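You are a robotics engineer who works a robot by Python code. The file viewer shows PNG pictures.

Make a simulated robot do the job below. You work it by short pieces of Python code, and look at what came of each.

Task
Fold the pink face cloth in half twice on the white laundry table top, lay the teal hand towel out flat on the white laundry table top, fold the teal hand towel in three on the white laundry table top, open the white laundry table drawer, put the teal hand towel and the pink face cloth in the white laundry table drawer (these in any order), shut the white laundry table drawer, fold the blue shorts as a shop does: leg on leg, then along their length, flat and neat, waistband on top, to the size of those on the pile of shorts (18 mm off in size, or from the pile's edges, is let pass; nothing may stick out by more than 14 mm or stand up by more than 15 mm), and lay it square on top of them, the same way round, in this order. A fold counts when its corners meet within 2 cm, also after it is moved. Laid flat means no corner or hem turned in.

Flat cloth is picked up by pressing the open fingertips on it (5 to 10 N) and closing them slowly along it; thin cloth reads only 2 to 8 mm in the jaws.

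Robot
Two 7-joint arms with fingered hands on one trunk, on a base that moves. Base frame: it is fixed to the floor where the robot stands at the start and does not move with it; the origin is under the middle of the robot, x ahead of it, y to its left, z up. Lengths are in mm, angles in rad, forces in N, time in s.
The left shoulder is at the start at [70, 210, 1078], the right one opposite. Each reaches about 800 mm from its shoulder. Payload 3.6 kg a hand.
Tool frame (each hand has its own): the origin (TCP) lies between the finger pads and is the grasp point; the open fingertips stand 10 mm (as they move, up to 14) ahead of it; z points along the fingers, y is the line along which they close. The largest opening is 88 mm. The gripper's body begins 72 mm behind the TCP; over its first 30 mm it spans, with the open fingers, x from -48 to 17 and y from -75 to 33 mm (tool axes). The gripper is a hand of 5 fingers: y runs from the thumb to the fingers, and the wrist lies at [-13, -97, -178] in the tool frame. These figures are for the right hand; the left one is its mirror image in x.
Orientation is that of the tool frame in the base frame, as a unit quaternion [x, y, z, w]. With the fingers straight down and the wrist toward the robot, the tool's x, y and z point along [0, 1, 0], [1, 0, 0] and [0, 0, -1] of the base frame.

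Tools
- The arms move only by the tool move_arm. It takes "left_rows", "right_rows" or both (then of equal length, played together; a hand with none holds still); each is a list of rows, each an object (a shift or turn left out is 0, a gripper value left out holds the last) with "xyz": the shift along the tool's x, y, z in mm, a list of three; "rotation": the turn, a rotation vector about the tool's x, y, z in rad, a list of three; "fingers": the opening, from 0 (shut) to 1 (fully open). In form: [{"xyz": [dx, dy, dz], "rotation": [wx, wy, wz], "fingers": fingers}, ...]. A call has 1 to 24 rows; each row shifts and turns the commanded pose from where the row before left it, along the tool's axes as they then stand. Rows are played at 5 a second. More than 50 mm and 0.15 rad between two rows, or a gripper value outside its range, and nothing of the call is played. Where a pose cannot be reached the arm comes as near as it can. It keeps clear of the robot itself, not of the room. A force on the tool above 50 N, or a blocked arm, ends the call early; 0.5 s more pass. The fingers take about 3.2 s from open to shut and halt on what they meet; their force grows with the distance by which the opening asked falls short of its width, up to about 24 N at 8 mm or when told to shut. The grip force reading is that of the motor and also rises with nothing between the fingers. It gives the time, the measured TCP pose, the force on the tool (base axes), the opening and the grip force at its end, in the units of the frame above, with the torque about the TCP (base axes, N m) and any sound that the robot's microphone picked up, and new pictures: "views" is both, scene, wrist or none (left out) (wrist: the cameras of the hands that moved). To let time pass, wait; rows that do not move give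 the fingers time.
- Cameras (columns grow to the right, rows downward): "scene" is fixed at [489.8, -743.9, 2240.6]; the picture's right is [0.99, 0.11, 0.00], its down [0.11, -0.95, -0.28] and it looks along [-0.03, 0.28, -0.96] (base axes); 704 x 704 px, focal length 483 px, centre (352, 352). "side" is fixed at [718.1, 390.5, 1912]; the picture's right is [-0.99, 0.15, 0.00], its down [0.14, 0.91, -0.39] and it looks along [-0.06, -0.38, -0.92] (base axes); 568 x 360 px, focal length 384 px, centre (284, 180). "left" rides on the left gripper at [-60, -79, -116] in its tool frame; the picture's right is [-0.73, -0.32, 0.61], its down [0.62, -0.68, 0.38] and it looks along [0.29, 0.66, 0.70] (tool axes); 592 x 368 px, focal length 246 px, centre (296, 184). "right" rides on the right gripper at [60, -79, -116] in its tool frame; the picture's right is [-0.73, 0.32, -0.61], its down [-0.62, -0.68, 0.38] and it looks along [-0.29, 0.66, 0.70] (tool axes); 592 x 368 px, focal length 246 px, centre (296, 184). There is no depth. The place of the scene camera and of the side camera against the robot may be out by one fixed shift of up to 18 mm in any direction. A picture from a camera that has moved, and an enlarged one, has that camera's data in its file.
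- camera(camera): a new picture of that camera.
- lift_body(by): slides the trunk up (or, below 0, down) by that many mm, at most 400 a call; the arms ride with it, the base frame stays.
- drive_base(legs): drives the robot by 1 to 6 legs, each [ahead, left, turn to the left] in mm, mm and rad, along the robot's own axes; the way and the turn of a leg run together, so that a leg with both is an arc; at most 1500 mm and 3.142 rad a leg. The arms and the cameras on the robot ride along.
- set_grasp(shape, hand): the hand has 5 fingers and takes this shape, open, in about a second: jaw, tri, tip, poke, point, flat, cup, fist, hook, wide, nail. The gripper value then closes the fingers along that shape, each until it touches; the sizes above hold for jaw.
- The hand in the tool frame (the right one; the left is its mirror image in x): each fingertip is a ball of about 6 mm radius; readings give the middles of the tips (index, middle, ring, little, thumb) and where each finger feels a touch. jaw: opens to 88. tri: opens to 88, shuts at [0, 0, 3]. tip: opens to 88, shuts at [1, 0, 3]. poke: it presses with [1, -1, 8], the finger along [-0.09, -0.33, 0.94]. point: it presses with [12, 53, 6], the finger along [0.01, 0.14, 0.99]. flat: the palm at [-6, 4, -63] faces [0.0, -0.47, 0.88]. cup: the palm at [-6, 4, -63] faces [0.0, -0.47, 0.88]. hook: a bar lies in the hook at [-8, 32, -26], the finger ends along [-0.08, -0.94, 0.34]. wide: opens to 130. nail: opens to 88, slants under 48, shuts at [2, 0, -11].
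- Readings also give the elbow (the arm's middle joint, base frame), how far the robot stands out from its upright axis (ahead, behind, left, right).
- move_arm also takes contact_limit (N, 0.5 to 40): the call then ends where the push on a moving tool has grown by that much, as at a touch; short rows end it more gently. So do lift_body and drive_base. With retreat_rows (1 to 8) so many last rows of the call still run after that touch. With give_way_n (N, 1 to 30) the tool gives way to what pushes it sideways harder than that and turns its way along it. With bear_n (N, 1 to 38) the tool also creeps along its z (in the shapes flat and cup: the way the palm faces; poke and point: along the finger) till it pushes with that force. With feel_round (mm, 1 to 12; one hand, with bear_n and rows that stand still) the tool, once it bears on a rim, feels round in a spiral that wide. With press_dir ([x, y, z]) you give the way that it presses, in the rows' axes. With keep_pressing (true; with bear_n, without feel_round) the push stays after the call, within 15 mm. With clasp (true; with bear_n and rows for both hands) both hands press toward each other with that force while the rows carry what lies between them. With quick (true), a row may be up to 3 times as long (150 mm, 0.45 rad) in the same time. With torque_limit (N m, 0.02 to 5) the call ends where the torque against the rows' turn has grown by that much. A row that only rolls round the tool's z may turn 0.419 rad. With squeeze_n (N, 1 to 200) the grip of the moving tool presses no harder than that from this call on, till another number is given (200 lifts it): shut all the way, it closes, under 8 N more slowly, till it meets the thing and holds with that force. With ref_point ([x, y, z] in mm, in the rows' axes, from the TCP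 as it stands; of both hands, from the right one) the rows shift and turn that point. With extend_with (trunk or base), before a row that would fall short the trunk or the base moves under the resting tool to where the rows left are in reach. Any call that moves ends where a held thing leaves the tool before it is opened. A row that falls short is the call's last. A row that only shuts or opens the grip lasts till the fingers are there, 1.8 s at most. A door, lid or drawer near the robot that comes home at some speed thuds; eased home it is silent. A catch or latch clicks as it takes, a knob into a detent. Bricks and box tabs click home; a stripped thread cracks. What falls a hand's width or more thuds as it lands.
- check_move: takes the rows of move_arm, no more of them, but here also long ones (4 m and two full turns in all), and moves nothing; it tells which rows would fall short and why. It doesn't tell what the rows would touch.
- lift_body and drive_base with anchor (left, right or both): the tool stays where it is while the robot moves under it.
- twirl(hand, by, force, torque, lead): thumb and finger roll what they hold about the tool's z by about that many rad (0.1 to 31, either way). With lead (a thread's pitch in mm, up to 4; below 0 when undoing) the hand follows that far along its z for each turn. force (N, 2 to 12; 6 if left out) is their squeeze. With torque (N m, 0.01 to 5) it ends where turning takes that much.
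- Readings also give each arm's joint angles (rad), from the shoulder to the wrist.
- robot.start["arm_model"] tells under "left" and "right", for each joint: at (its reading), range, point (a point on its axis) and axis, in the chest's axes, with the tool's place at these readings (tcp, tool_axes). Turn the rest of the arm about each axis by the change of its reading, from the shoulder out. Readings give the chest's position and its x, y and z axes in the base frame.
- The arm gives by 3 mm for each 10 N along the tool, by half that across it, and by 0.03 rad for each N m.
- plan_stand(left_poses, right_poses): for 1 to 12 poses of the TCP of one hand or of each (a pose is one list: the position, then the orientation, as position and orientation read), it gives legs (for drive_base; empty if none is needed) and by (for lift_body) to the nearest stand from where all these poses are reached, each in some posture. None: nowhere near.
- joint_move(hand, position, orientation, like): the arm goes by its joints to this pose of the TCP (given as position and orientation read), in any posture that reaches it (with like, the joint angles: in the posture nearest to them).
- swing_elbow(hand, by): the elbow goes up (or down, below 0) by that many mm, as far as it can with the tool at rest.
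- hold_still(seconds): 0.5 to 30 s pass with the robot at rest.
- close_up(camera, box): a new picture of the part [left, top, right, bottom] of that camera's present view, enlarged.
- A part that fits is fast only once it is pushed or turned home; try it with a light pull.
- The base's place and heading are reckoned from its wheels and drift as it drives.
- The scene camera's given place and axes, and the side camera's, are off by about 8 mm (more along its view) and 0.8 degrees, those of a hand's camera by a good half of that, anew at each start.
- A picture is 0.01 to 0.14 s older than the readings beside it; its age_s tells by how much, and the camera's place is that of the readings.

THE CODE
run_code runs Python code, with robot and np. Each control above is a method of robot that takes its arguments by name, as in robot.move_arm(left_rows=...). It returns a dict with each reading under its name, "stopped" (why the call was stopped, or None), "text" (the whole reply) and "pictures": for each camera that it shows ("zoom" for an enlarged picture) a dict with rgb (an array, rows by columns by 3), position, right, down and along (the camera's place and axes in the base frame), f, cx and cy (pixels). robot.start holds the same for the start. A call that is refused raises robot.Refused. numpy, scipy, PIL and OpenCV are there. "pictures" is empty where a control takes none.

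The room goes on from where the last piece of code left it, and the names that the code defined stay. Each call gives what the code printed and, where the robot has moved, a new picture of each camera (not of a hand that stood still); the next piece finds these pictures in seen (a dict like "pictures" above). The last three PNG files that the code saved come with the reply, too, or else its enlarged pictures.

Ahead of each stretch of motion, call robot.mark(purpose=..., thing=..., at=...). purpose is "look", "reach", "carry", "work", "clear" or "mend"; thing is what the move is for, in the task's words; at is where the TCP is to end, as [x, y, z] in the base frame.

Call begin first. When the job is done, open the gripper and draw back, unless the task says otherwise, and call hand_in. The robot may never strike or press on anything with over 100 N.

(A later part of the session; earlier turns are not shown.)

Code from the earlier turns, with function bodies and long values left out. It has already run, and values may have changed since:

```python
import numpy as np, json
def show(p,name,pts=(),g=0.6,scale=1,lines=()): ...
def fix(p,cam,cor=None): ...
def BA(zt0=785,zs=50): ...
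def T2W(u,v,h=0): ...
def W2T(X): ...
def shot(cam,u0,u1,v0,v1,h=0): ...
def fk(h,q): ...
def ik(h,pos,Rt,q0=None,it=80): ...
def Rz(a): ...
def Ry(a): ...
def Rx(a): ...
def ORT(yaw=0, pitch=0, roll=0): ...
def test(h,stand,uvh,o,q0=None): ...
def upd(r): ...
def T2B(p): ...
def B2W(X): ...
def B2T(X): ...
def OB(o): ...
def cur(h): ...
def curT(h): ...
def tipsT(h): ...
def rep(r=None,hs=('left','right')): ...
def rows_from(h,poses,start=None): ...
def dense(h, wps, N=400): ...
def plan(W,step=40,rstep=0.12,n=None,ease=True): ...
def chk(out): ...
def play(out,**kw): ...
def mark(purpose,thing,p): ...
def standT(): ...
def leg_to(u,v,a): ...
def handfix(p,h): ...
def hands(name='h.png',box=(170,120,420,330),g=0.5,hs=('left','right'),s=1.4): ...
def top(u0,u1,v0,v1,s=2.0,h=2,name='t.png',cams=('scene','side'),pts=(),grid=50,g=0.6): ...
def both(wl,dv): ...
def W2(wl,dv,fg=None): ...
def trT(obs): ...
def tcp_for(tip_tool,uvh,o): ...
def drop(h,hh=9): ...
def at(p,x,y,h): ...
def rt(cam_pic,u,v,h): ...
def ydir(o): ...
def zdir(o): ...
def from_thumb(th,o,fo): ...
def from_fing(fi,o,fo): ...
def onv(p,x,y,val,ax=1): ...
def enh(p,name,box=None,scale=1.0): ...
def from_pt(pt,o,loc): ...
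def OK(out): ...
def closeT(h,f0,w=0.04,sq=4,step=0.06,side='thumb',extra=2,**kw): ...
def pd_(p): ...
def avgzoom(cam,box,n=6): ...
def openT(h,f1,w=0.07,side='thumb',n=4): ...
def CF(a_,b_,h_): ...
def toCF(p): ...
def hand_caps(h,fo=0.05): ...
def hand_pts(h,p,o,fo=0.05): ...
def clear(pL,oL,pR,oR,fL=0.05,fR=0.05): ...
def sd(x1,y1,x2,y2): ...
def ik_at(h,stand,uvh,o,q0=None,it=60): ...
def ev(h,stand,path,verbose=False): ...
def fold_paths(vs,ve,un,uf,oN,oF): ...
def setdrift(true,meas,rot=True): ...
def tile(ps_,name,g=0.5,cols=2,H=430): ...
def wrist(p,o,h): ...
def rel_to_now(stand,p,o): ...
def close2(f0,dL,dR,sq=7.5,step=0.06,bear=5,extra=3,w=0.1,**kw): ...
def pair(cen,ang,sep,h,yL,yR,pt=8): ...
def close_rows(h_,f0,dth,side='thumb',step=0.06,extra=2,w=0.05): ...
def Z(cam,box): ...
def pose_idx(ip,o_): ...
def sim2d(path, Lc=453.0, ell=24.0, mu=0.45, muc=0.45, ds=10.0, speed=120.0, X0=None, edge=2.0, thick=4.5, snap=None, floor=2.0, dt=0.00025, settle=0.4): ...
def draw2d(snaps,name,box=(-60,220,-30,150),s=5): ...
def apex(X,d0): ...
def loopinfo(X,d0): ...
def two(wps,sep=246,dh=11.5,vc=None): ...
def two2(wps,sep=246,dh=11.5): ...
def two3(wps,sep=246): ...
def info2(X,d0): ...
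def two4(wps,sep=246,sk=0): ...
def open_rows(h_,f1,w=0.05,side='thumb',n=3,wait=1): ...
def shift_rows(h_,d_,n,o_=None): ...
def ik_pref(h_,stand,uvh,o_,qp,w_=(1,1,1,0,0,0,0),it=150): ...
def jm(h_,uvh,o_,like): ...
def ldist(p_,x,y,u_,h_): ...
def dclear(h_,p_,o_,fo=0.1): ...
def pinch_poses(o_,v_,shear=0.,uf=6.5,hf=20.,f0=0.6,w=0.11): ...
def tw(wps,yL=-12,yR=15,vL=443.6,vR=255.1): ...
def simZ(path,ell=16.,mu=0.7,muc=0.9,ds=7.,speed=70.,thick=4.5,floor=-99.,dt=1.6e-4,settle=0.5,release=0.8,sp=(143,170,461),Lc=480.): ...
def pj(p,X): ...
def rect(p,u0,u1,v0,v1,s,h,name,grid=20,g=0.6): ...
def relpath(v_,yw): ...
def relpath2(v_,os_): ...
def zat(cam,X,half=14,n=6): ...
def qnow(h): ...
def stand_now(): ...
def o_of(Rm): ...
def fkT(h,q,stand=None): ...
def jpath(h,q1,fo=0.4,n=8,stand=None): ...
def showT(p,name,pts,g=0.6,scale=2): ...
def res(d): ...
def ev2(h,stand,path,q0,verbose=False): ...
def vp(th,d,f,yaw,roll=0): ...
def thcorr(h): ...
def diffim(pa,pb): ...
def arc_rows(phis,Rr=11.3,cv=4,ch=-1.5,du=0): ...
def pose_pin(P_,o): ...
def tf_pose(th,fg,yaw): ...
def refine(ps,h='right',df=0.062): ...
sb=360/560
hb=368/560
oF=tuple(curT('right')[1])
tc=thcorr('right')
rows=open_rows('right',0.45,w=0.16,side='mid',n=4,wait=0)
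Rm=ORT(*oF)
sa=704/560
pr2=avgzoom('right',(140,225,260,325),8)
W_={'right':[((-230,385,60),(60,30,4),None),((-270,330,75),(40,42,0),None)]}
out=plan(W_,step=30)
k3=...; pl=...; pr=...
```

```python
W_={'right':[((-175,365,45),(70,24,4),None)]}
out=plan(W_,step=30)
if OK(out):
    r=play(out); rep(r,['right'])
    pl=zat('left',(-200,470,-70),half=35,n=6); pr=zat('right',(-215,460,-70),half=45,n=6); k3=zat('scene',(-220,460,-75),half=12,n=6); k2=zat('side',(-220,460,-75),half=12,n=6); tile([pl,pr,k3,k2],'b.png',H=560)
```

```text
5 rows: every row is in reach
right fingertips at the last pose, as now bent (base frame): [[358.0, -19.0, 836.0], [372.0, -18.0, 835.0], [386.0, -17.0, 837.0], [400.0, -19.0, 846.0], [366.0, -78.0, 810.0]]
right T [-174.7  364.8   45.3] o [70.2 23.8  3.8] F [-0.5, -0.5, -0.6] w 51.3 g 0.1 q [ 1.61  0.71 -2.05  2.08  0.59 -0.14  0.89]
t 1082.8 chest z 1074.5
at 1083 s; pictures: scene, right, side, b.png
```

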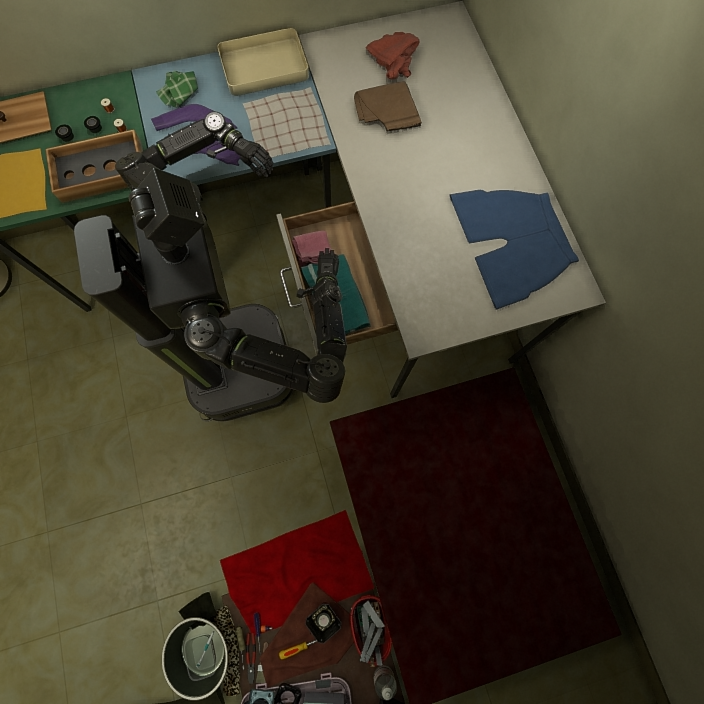

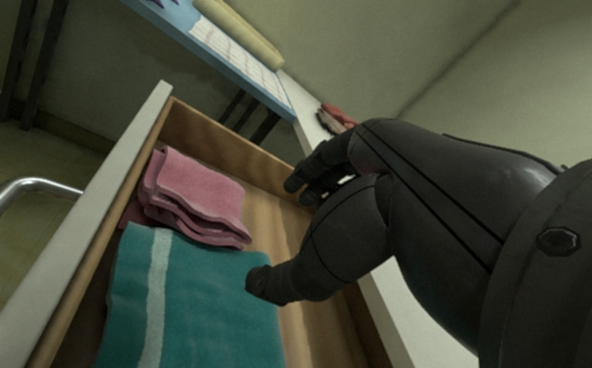

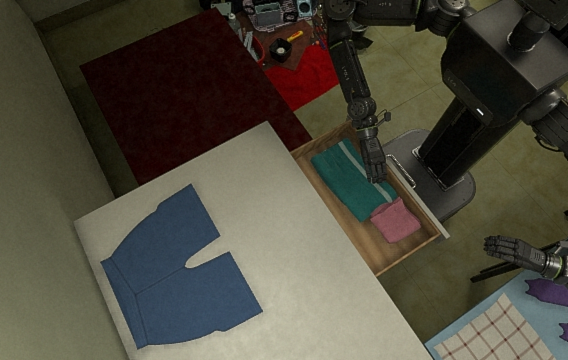

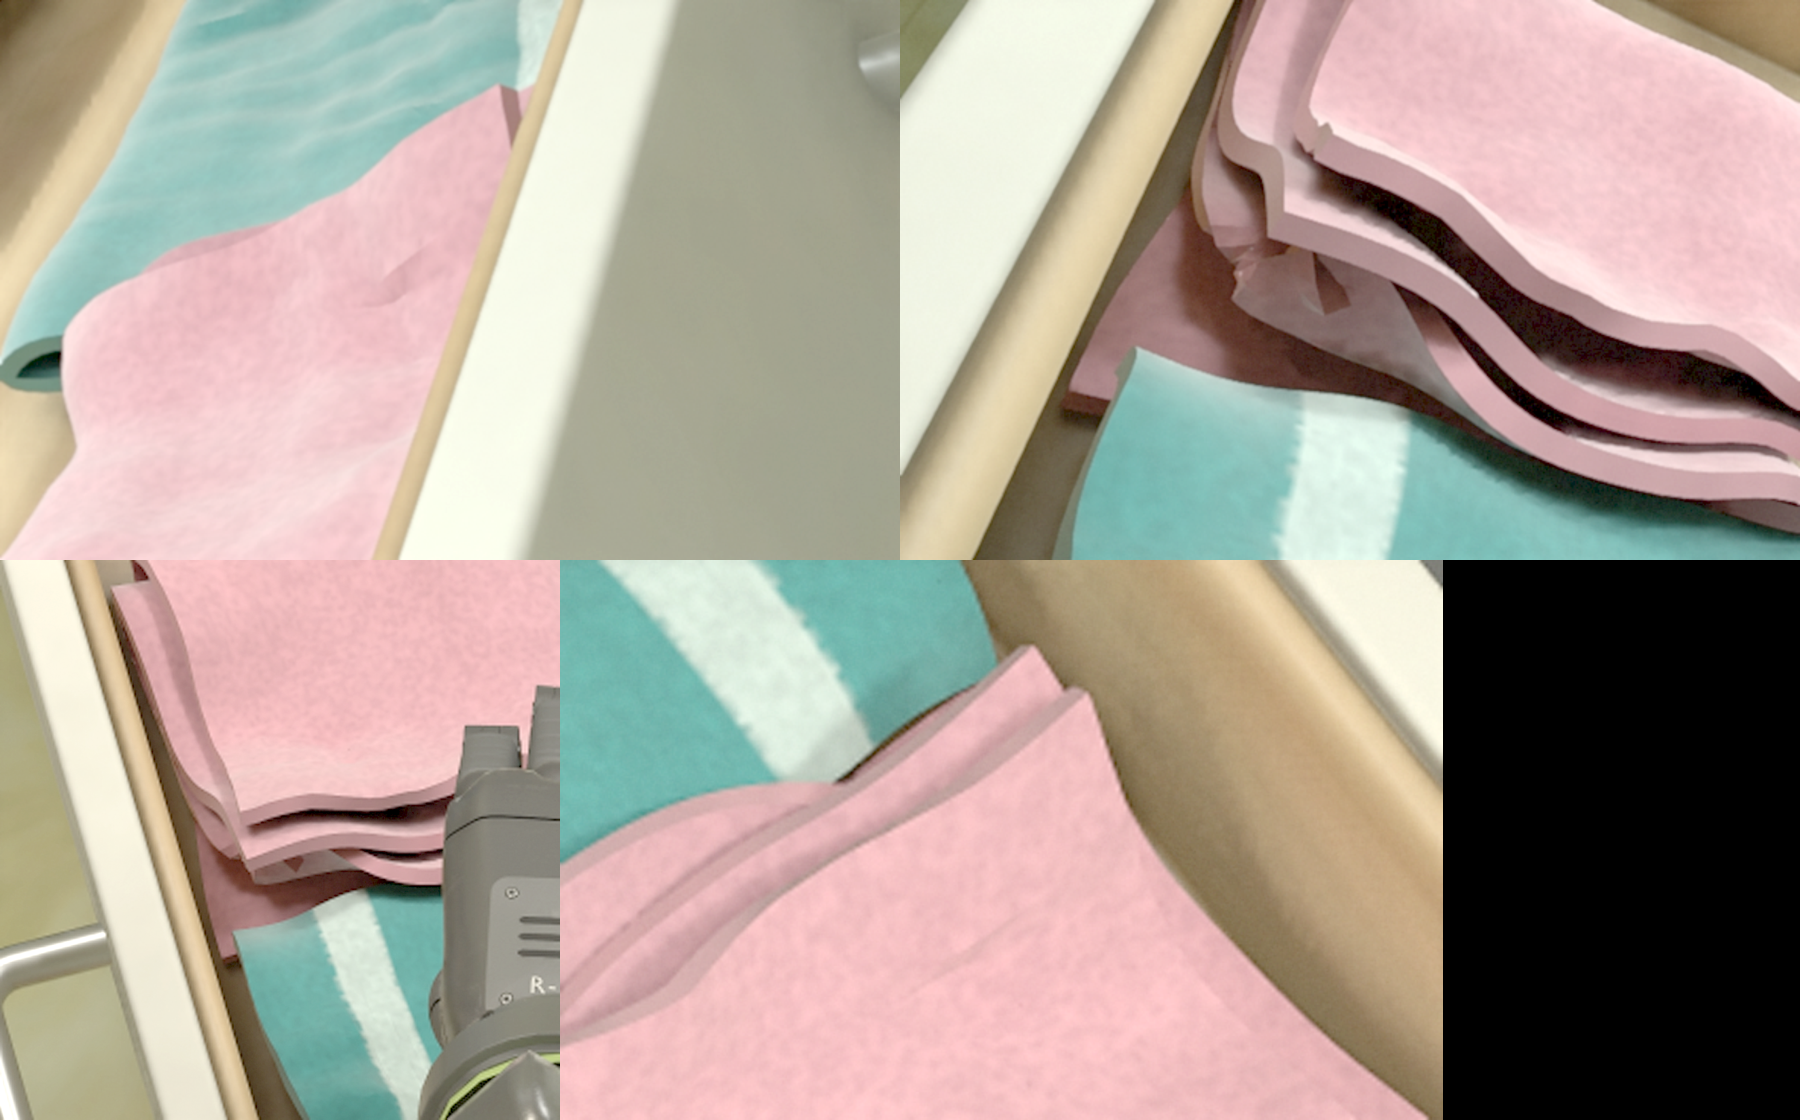

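```python
print('BL',trT([(k3,242*sa,(817-560)*sa),(k2,(1082-560)*sb,(689-560)*sb)]))
print('TL',trT([(k3,248*sa,(863-560)*sa),(k2,(1030-560)*sb,(647-560)*sb)]))
for nm,px in [('knot front',(256,880)),('tab',(296,868))]:
    print(nm,[at(k3,px[0]*sa,(px[1]-560)*sa,hh).round(1) for hh in (-60,-66,-72)])
print('BR',at(k3,222*sa,(957-560)*sa,-96).round(1))
print('teal corner',[at(k3,234*sa,(930-560)*sa,hh).round(1) for hh in (-65,-72,-80)])
print('teal corner',trT([(k3,234*sa,(930-560)*sa),(k2,(997-560)*sb,(662-560)*sb)]))
```

```text
BL (array([-229.6,  453.7,  -46.1]), [0.4, 0.4])
TL (array([-231.1,  444. ,  -53.9]), [0.5, 0.5])
knot front [array([-230.4,  441.9,  -60. ]), array([-230.,  445.,  -66.]), array([-229.7,  448. ,  -72. ])]
tab [array([-219. ,  442.4,  -60. ]), array([-218.6,  445.4,  -66. ]), array([-218.3,  448.5,  -72. ])]
BR [-243.5  440.1  -96. ]
teal corner [array([-239.7,  431.7,  -65. ]), array([-239.3,  435.2,  -72. ]), array([-239. ,  439.1,  -80. ])]
teal corner (array([-238.5,  439.3,  -81.2]), [0.6, 0.6])
at 1083 s; pictures: none, as the robot has not moved
```

```python
for o in [(82,30,14),(85,28,14),(85,32,17),(88,30,16)]:
    print(o,[dclear('right',from_thumb(t,o,f_),o,f_) ['front'] for t,f_ in [((-215,436,-69),0.45),((-215,441,-71),0.17),((-230,441,-64),0.17),((-230,441,-70),0.17),((-230,428,-66),0.4)]])
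oF=(85,29,15); tc=np.array([-0.5,0.2,-0.3])
W_={'right':[(from_thumb(np.array(t)-tc,o,f_),o,f_) for t,o,f_ in [((-205,405,-10),(80,27,10),0.55),((-213,426,-52),oF,0.55),((-214,434,-68),oF,0.52)]]}
out=plan(W_,step=22)
if OK(out):
    mark('mend','pink face cloth',(-212,455,-62))
    r=play(out); rep(r,['right']); print(tipsT('right').round(1))
    pl=zat('left',(-205,460,-60),half=35,n=6); pr=avgzoom('right',(170,150,350,310),6); k0=zat('scene',(-220,460,-75),half=14,n=6); tile([pl,pr,k0],'b.png',H=560)
```

```text
(82, 30, 14) [24, 19, 8, 8, 9]
(85, 28, 14) [25, 23, 9, 9, 10]
(85, 32, 17) [24, 16, 8, 8, 10]
(88, 30, 16) [23, 20, 7, 7, 8]
9 rows: every row is in reach
right fingertips at the last pose, as now bent (base frame): [[281.0, 49.0, 743.0], [293.0, 55.0, 739.0], [306.0, 61.0, 739.0], [321.0, 63.0, 745.0], [303.0, -3.0, 711.0]]
right T [-211.3  459.1  -51.8] o [84.9 28.9 14.8] F [-0.7, -0.2, -1.0] w 45.3 g 0.0 q [ 1.43  0.27 -2.21  1.58  0.56  0.38  0.92]
t 1085.1 chest z 1074.5
[[-214.8  485.9  -39.1]
 [-200.8  486.7  -43.1]
 [-187.   485.5  -42.9]
 [-171.6  482.1  -36.4]
 [-214.2  434.2  -67. ]]
at 1085 s; pictures: scene, right, side, b.png
```

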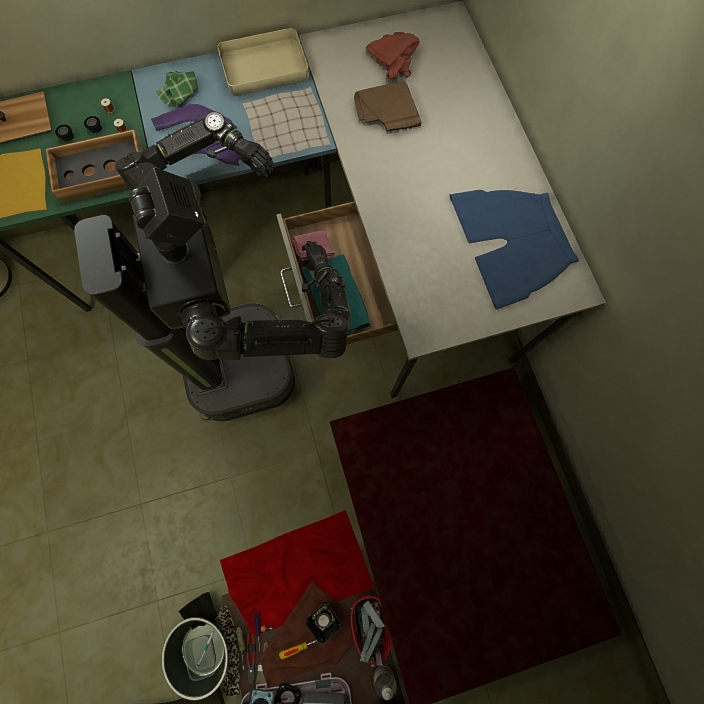

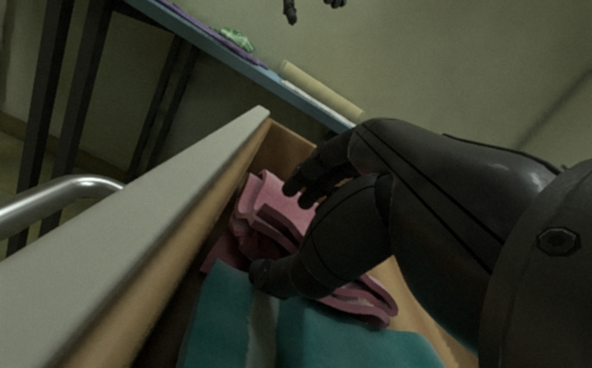

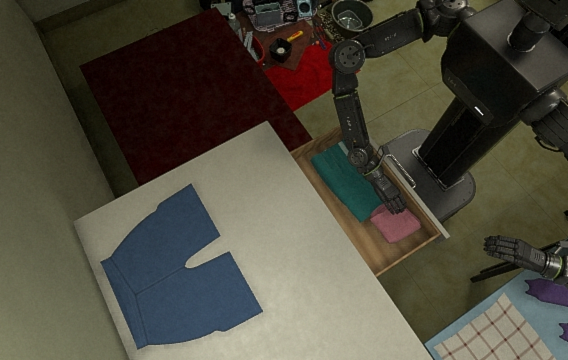

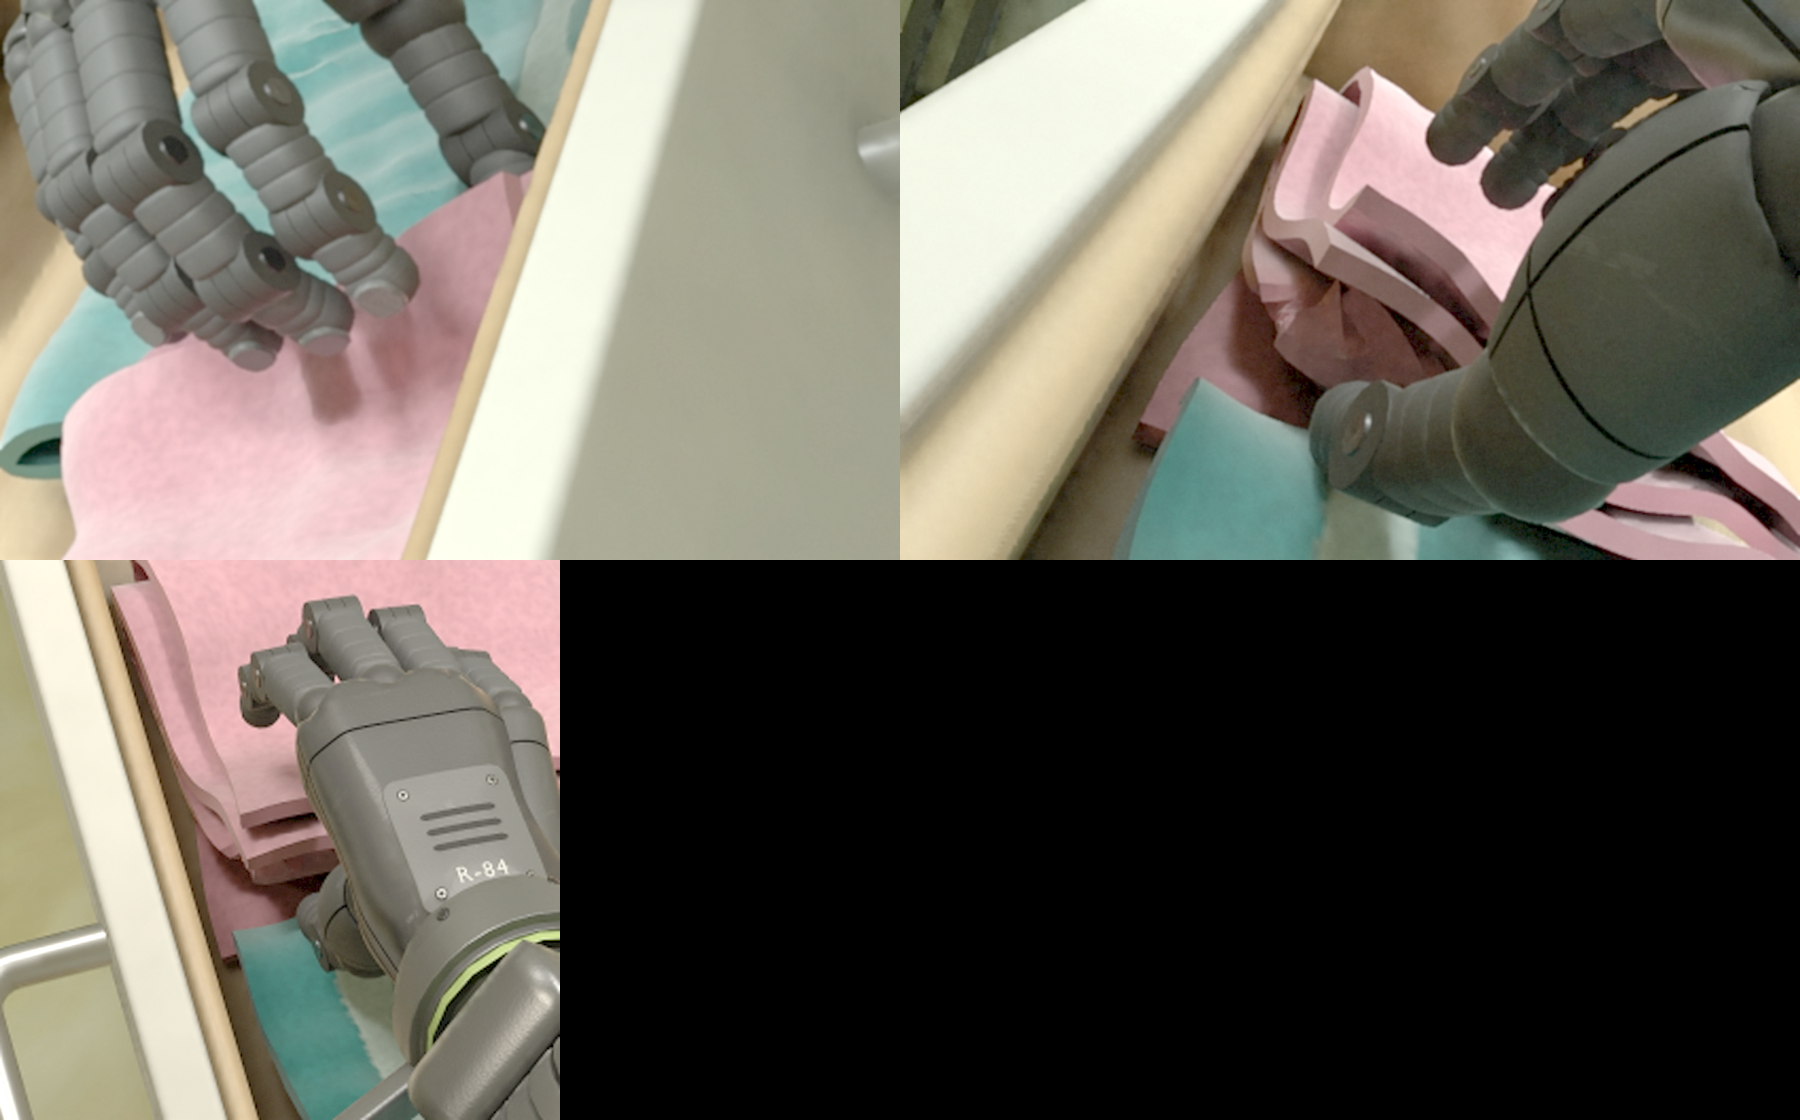

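```python
print('tab',trT([(k3,296*sa,(868-560)*sa),(pr,(1345-900)*hb,358*hb)]))
rows=shift_rows('right',(-1,8,-3),2)+close_rows('right',0.51,(0,3,1),side='thumb',step=0.06,extra=3,w=0.2)
r=play({'right_rows':rows},squeeze_n=4); rep(r,['right']); print(tipsT('right').round(1))
pl=zat('left',(-205,460,-60),half=35,n=6); pr=avgzoom('right',(170,150,350,310),6); k0=zat('scene',(-220,460,-75),half=14,n=6); tile([pl,pr,k0],'b.png',H=560)
```

```text
tab (array([-219.3,  444.8,  -64.5]), [0.5, 0.5])
right T [-213.3  458.4  -59.6] o [84.9 28.9 14.8] F [-0.4, 0.4, -0.3] w 12.0 g 3.6 q [ 1.41  0.27 -2.21  1.57  0.56  0.38  0.91]
t 1088.7 chest z 1074.5
[[-218.3  468.5  -56.2]
 [-203.7  469.3  -58.8]
 [-191.1  466.5  -62.7]
 [-175.7  462.3  -55. ]
 [-214.3  449.7  -64.6]]
at 1089 s; pictures: scene, right, side, b.png
```

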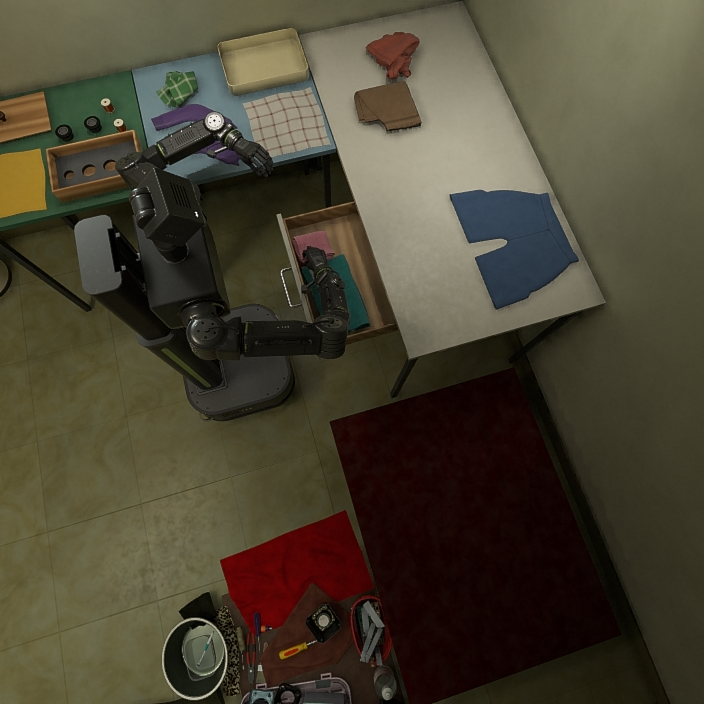

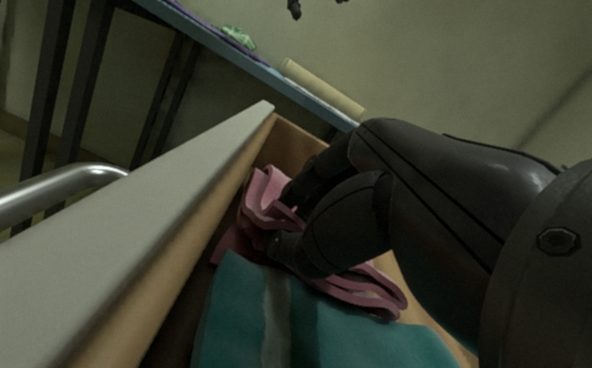

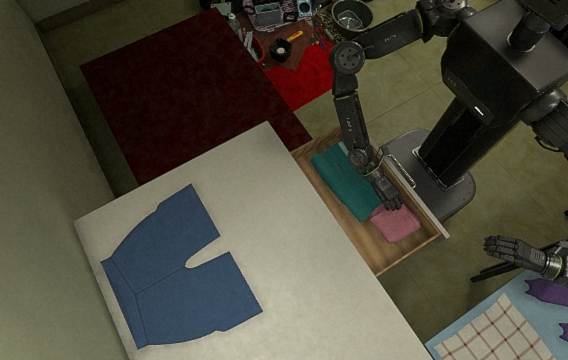

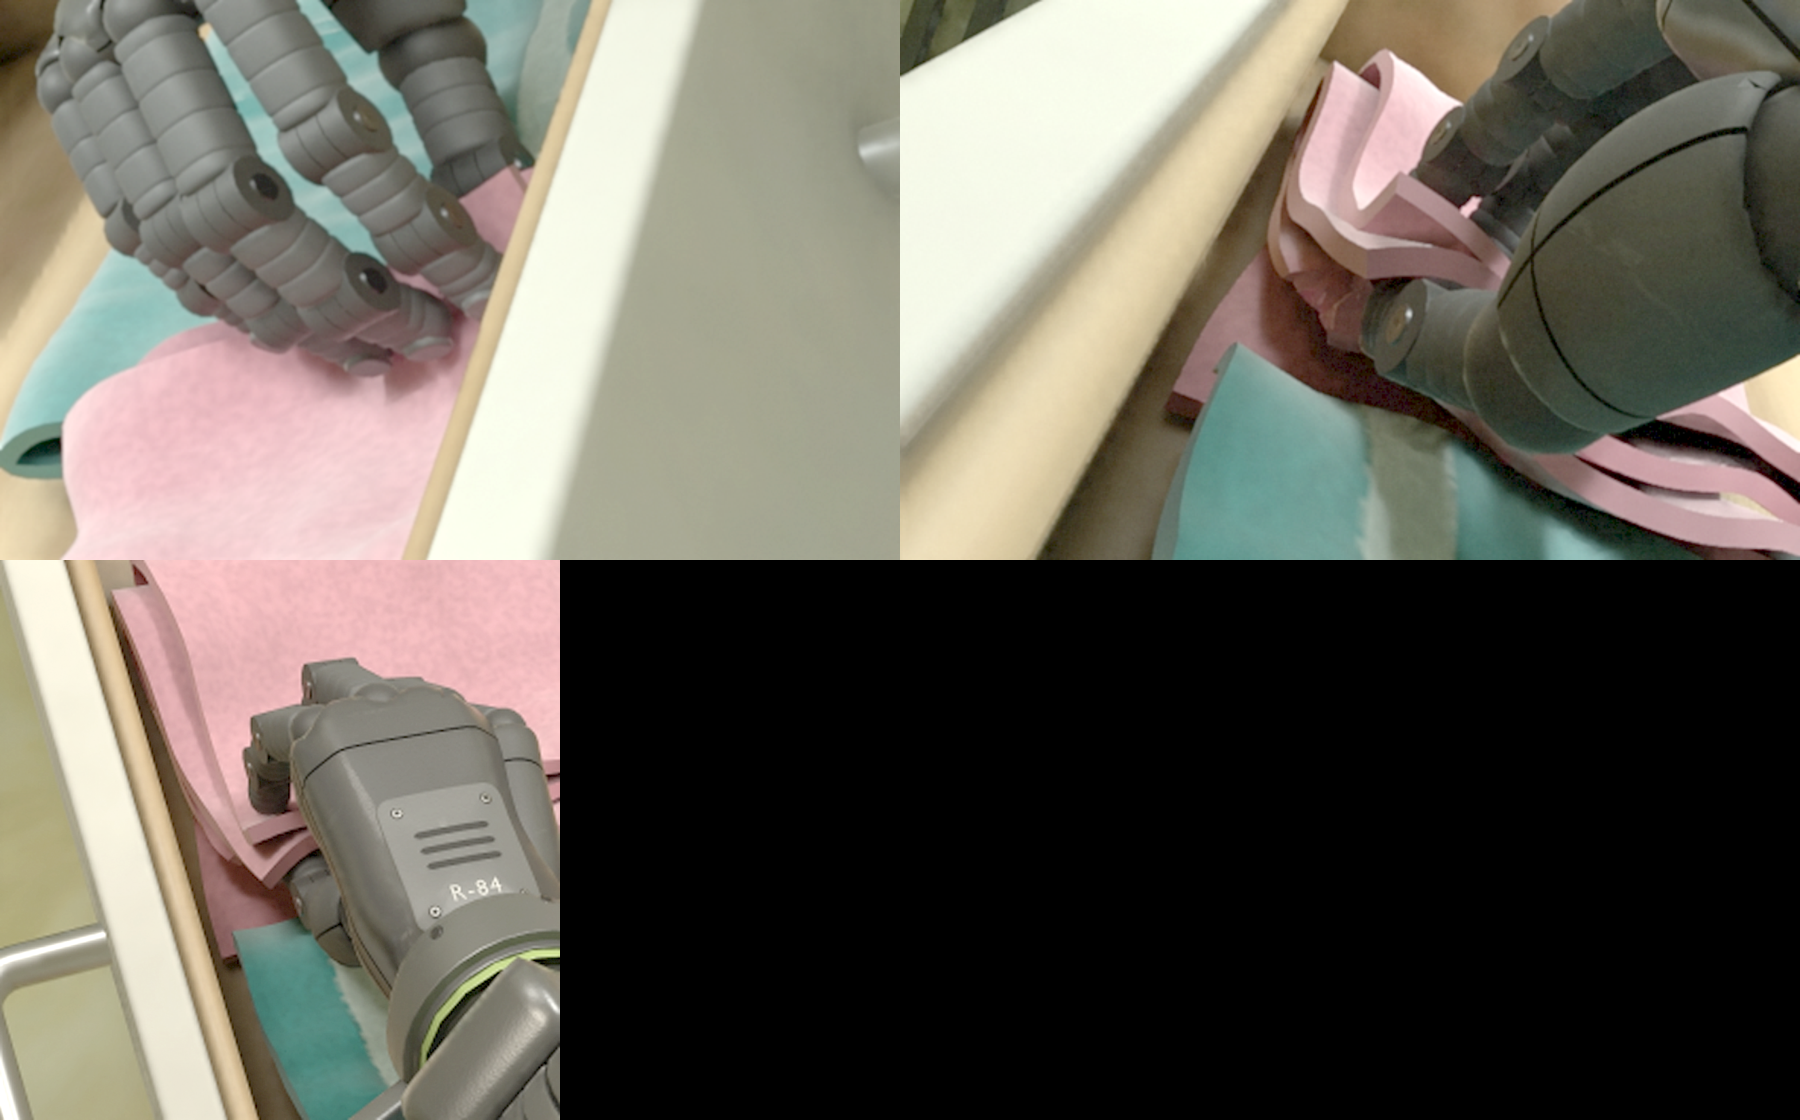

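```python
p0,o0=curT('right')
W_={'right':[(p0+[-15,-1,-3],tuple(o0),None)]}
print([dclear('right',w[0],w[1],0.14) for w in W_['right']])
out=plan(W_,step=5)
if OK(out):
    r=play(out); rep(r,['right']); print(tipsT('right').round(1))
    pr=avgzoom('right',(190,150,370,310),6); k3=zat('scene',(-220,460,-75),half=14,n=6); tile([pr,k3,{'rgb':diffim(k0,k3)}],'b.png',H=560,cols=3)
```

```text
[{'front': 9, 'right': 108, 'left': 118, 'floor': 20, 'table': 148}]
5 rows: every row is in reach
right fingertips at the last pose, as now bent (base frame): [[272.0, 23.0, 721.0], [284.0, 29.0, 718.0], [298.0, 31.0, 714.0], [314.0, 32.0, 721.0], [282.0, 7.0, 711.0]]
right T [-228.8  456.9  -63. ] o [84.9 28.9 14.8] F [0.3, 0.5, -0.7] w 10.8 g 4.1 q [ 1.38  0.3  -2.19  1.62  0.55  0.33  0.87]
t 1090.4 chest z 1074.5
[[-233.4  466.   -59.8]
 [-220.3  467.3  -62.8]
 [-205.6  463.3  -64.9]
 [-190.8  459.1  -58.6]
 [-229.8  448.2  -68. ]]
at 1090 s; pictures: scene, right, side
```

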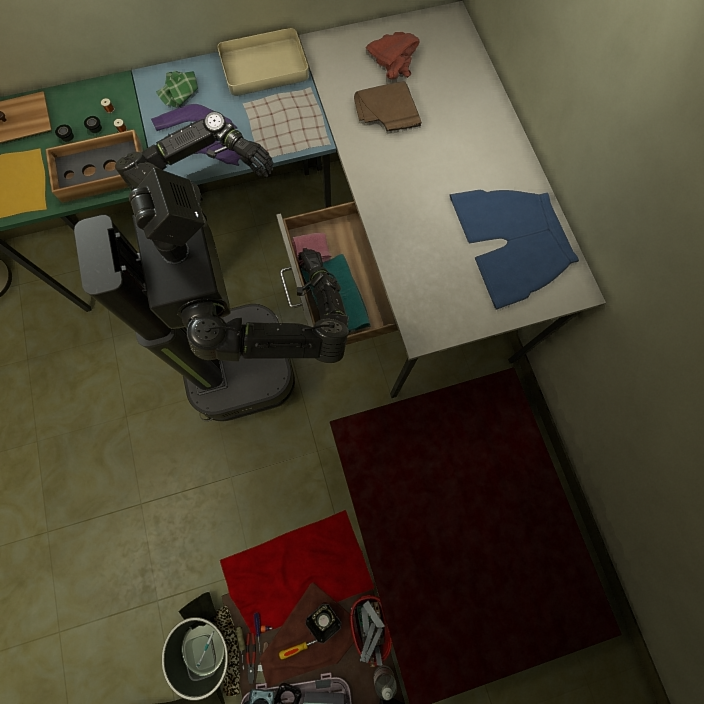

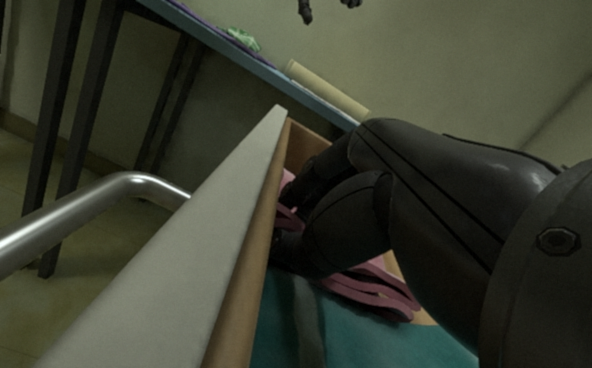

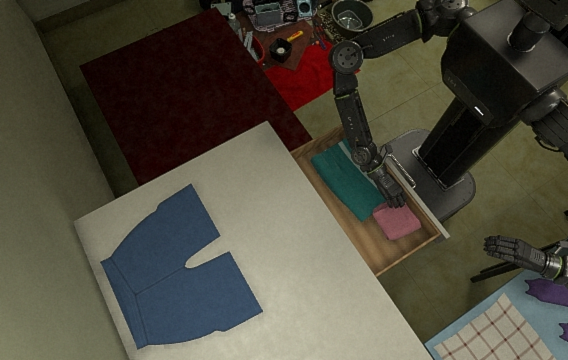

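```python
k3=zat('scene',(-220,460,-75),half=14,n=6); k5=zat('side',(-180,470,-75),half=24,n=4); tile([k3,{'rgb':diffim(k0,k3)},k5],'c.png',H=600,cols=3)
```

```text
at 1090 s; pictures: none, as the robot has not moved
```

```python
tile([k3,{'rgb':diffim(k0,k3)},k5,pr],'b.png',H=560,cols=2)
```

```text
at 1090 s; pictures: b.png
```

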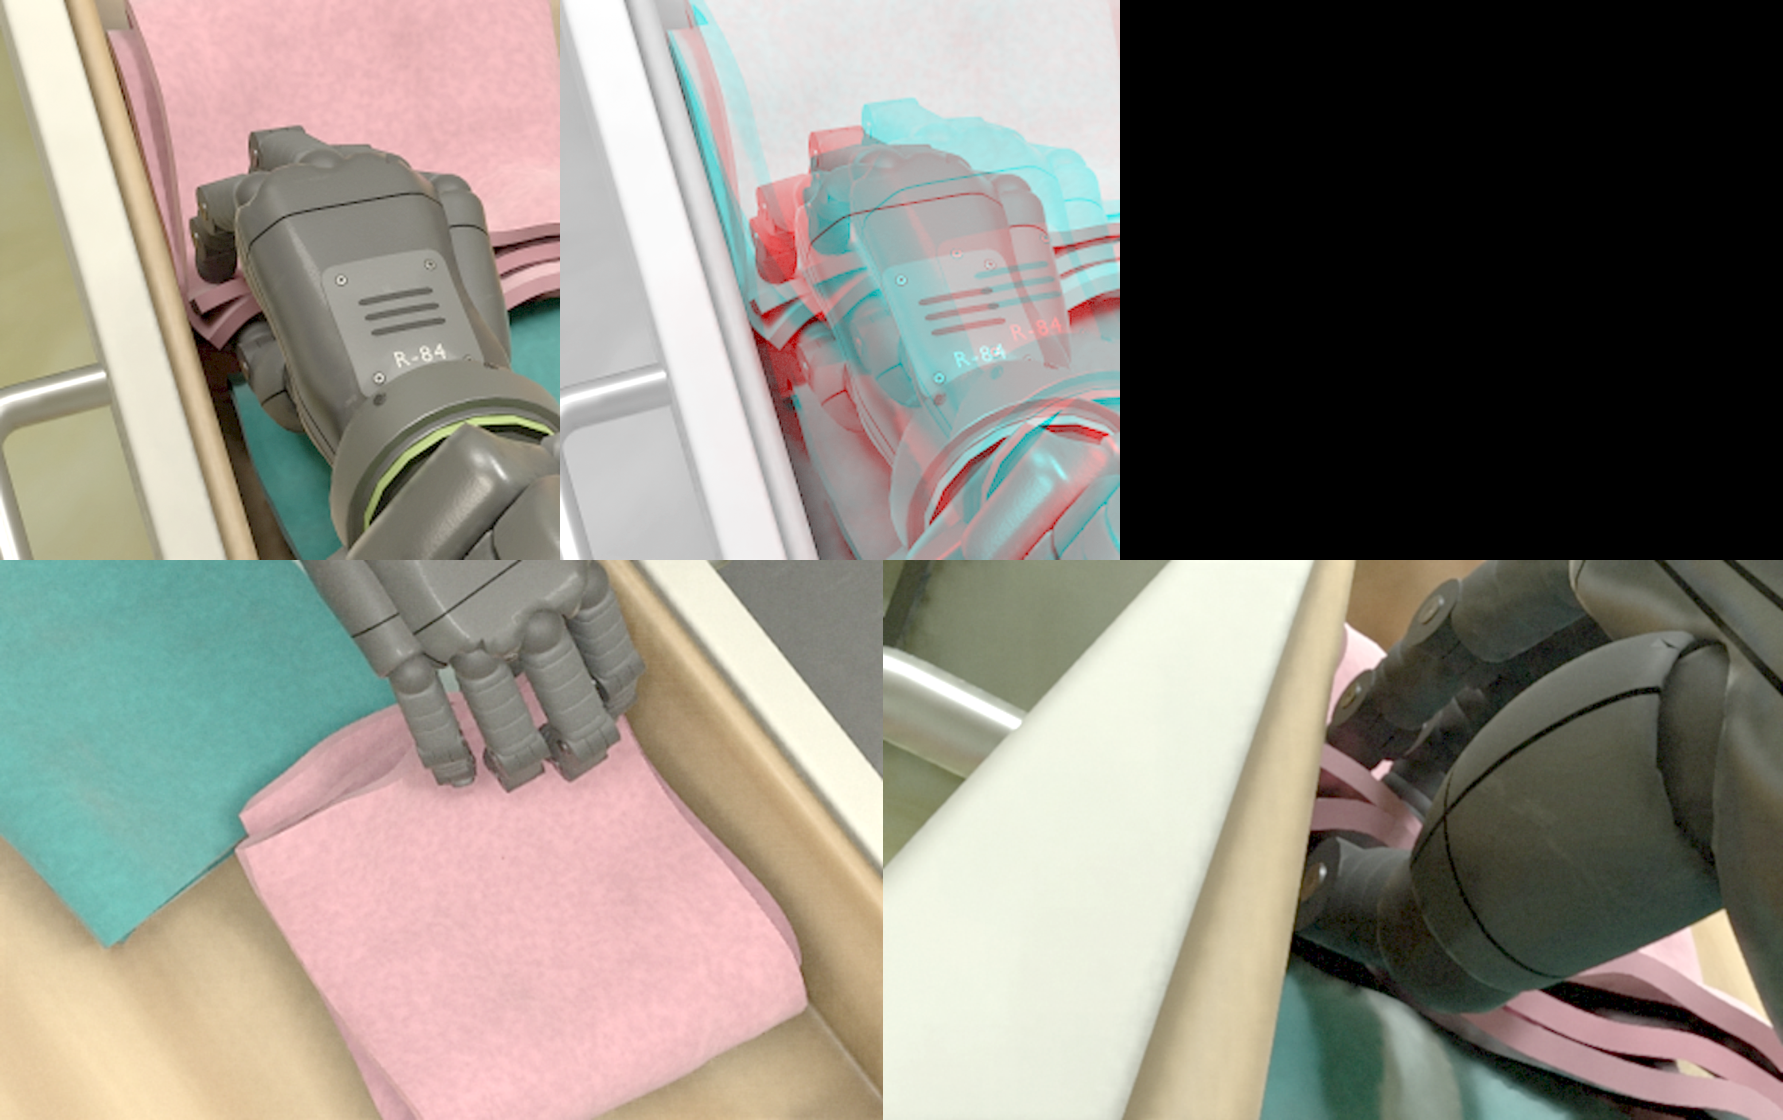

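```python
oF=tuple(curT('right')[1]); tc=thcorr('right'); Rm=ORT(*oF)
rows=open_rows('right',0.42,w=0.12,side='mid',n=4,wait=0)
for r_ in rows: r_['xyz']=list(np.array(r_['xyz'])+Rm.T@np.array([0.2,-0.5,2.0]))
mark('clear','pink face cloth',(-175,365,45))
r=play({'right_rows':rows}); print(tipsT('right').round(1))
W_={'right':[(from_thumb(np.array(t)-tc,o,0.55),o,0.55) for t,o in [((-228,422,-50),(85,28,14)),((-215,395,-10),(80,26,10)),((-188,340,25),(70,24,4))]]}
print([dclear('right',w[0],w[1],0.6)['front'] for w in W_['right']])
out=plan(W_,step=22)
if OK(out):
    r=play(out); rep(r,['right'])
    pl=zat('left',(-200,470,-70),half=35,n=6); pr=zat('right',(-225,455,-70),half=40,n=6); k3=zat('scene',(-225,455,-75),half=11,n=6); k2=zat('side',(-225,455,-70),half=11,n=6); tile([pl,pr,k3,k2],'b.png',H=560)
```

```text
[[-232.3  477.4  -44.6]
 [-217.8  476.9  -47.1]
 [-203.6  476.5  -47.2]
 [-188.3  472.7  -42.2]
 [-230.2  433.7  -70. ]]
[12, 29, 70]
9 rows: every row is in reach
right fingertips at the last pose, as now bent (base frame): [[356.0, -27.0, 823.0], [369.0, -26.0, 823.0], [384.0, -25.0, 825.0], [397.0, -27.0, 833.0], [363.0, -71.0, 803.0]]
right T [-178.2  365.3   36.5] o [70.2 24.   4.3] F [-0.2, -0.5, -0.6] w 46.8 g 0.1 q [ 1.57  0.71 -2.04  2.07  0.58 -0.13  0.88]
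t 1094.1 chest z 1074.5
at 1094 s; pictures: scene, right, side, b.png
```

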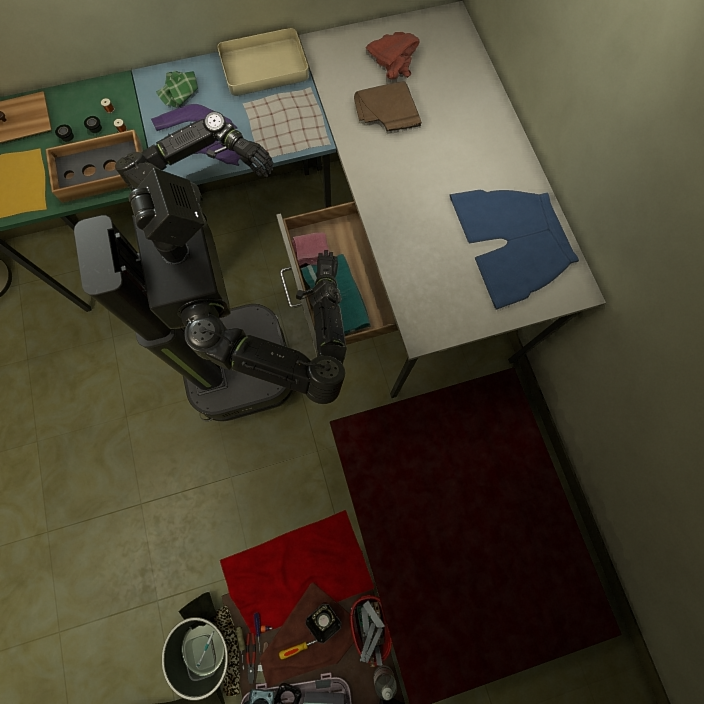

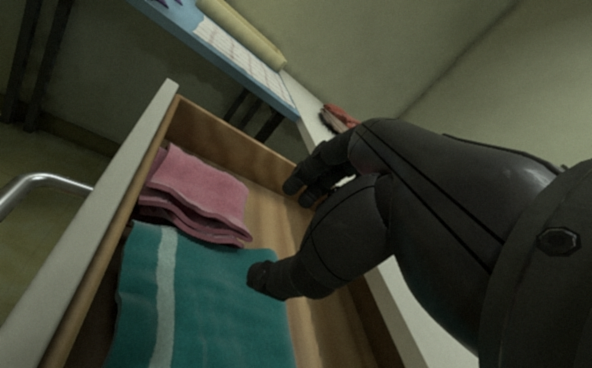

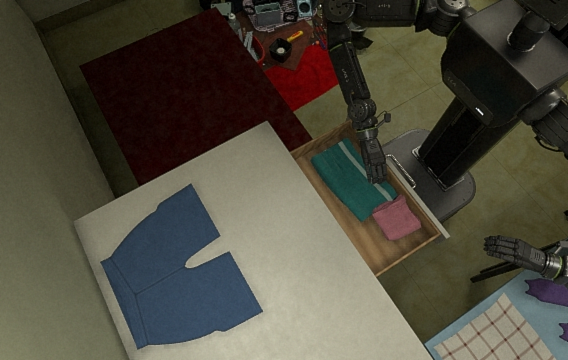

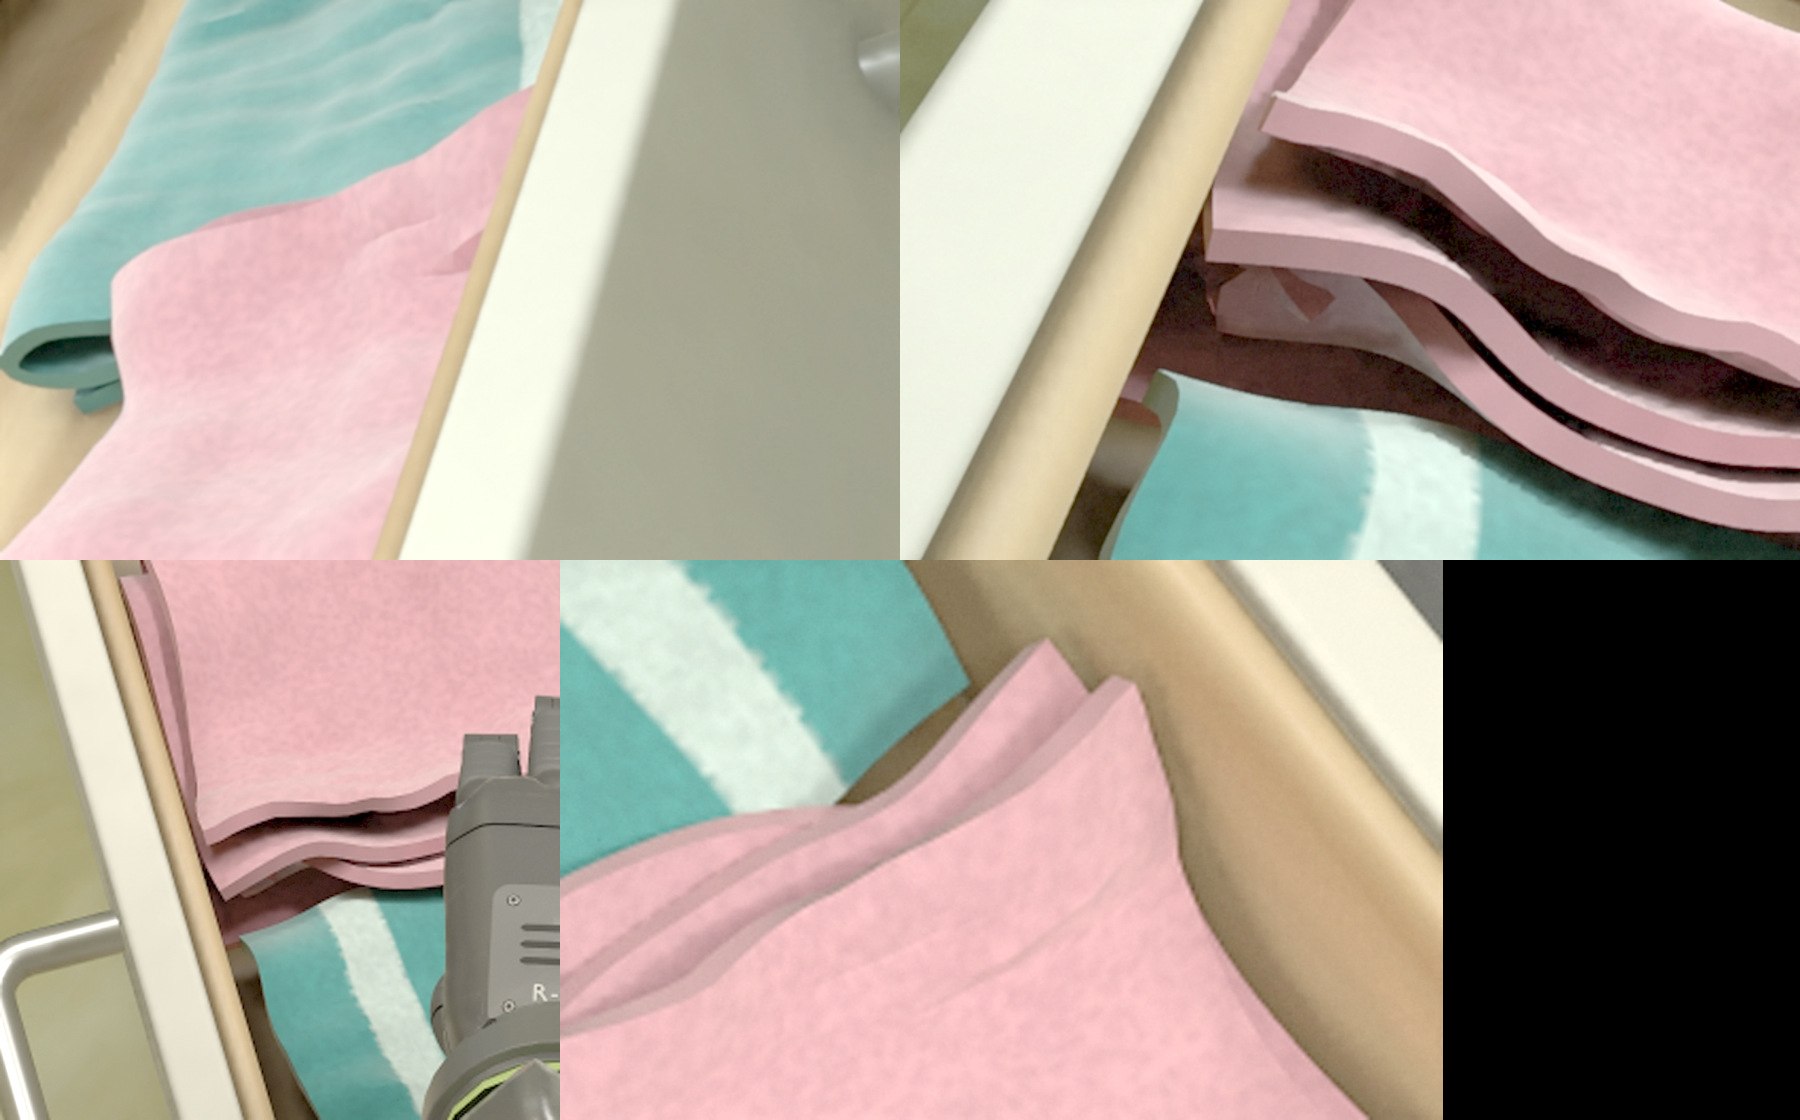

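```python
import time
print(standT(), curT('right'), curT('left'))
ps=robot.camera(camera='scene')['pictures']['scene']
pd=robot.camera(camera='side')['pictures']['side']
from PIL import Image
Image.fromarray(ps['rgb']).save('/tmp/sc.png'); Image.fromarray(pd['rgb']).save('/tmp/sd.png')
```

```text
[-595.785  342.069   -0.003] (array([-178.172,  365.304,   36.5  ]), array([70.193, 24.026,  4.294])) (array([-280.058,  709.965,  102.6  ]), array([-55.323,  44.957,   0.049]))
at 1094 s; pictures: sc.png, sd.png
```

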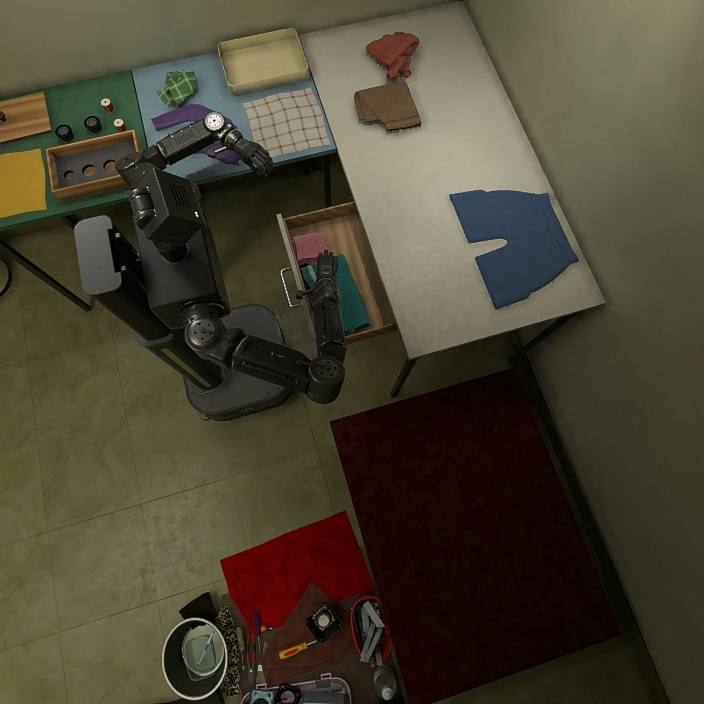

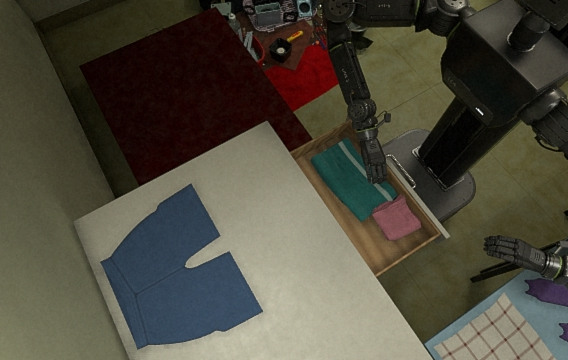

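```python
k3=zat('scene',(-238,446,-60),14,6); k2=zat('side',(-238,446,-60),16,6)
pr=handfix(robot.camera(camera='right')['pictures']['right'],'right')
tile([k3,k2,pr],'/tmp/t.png',H=560,cols=2)
```

```text
at 1094 s; pictures: t.png
```

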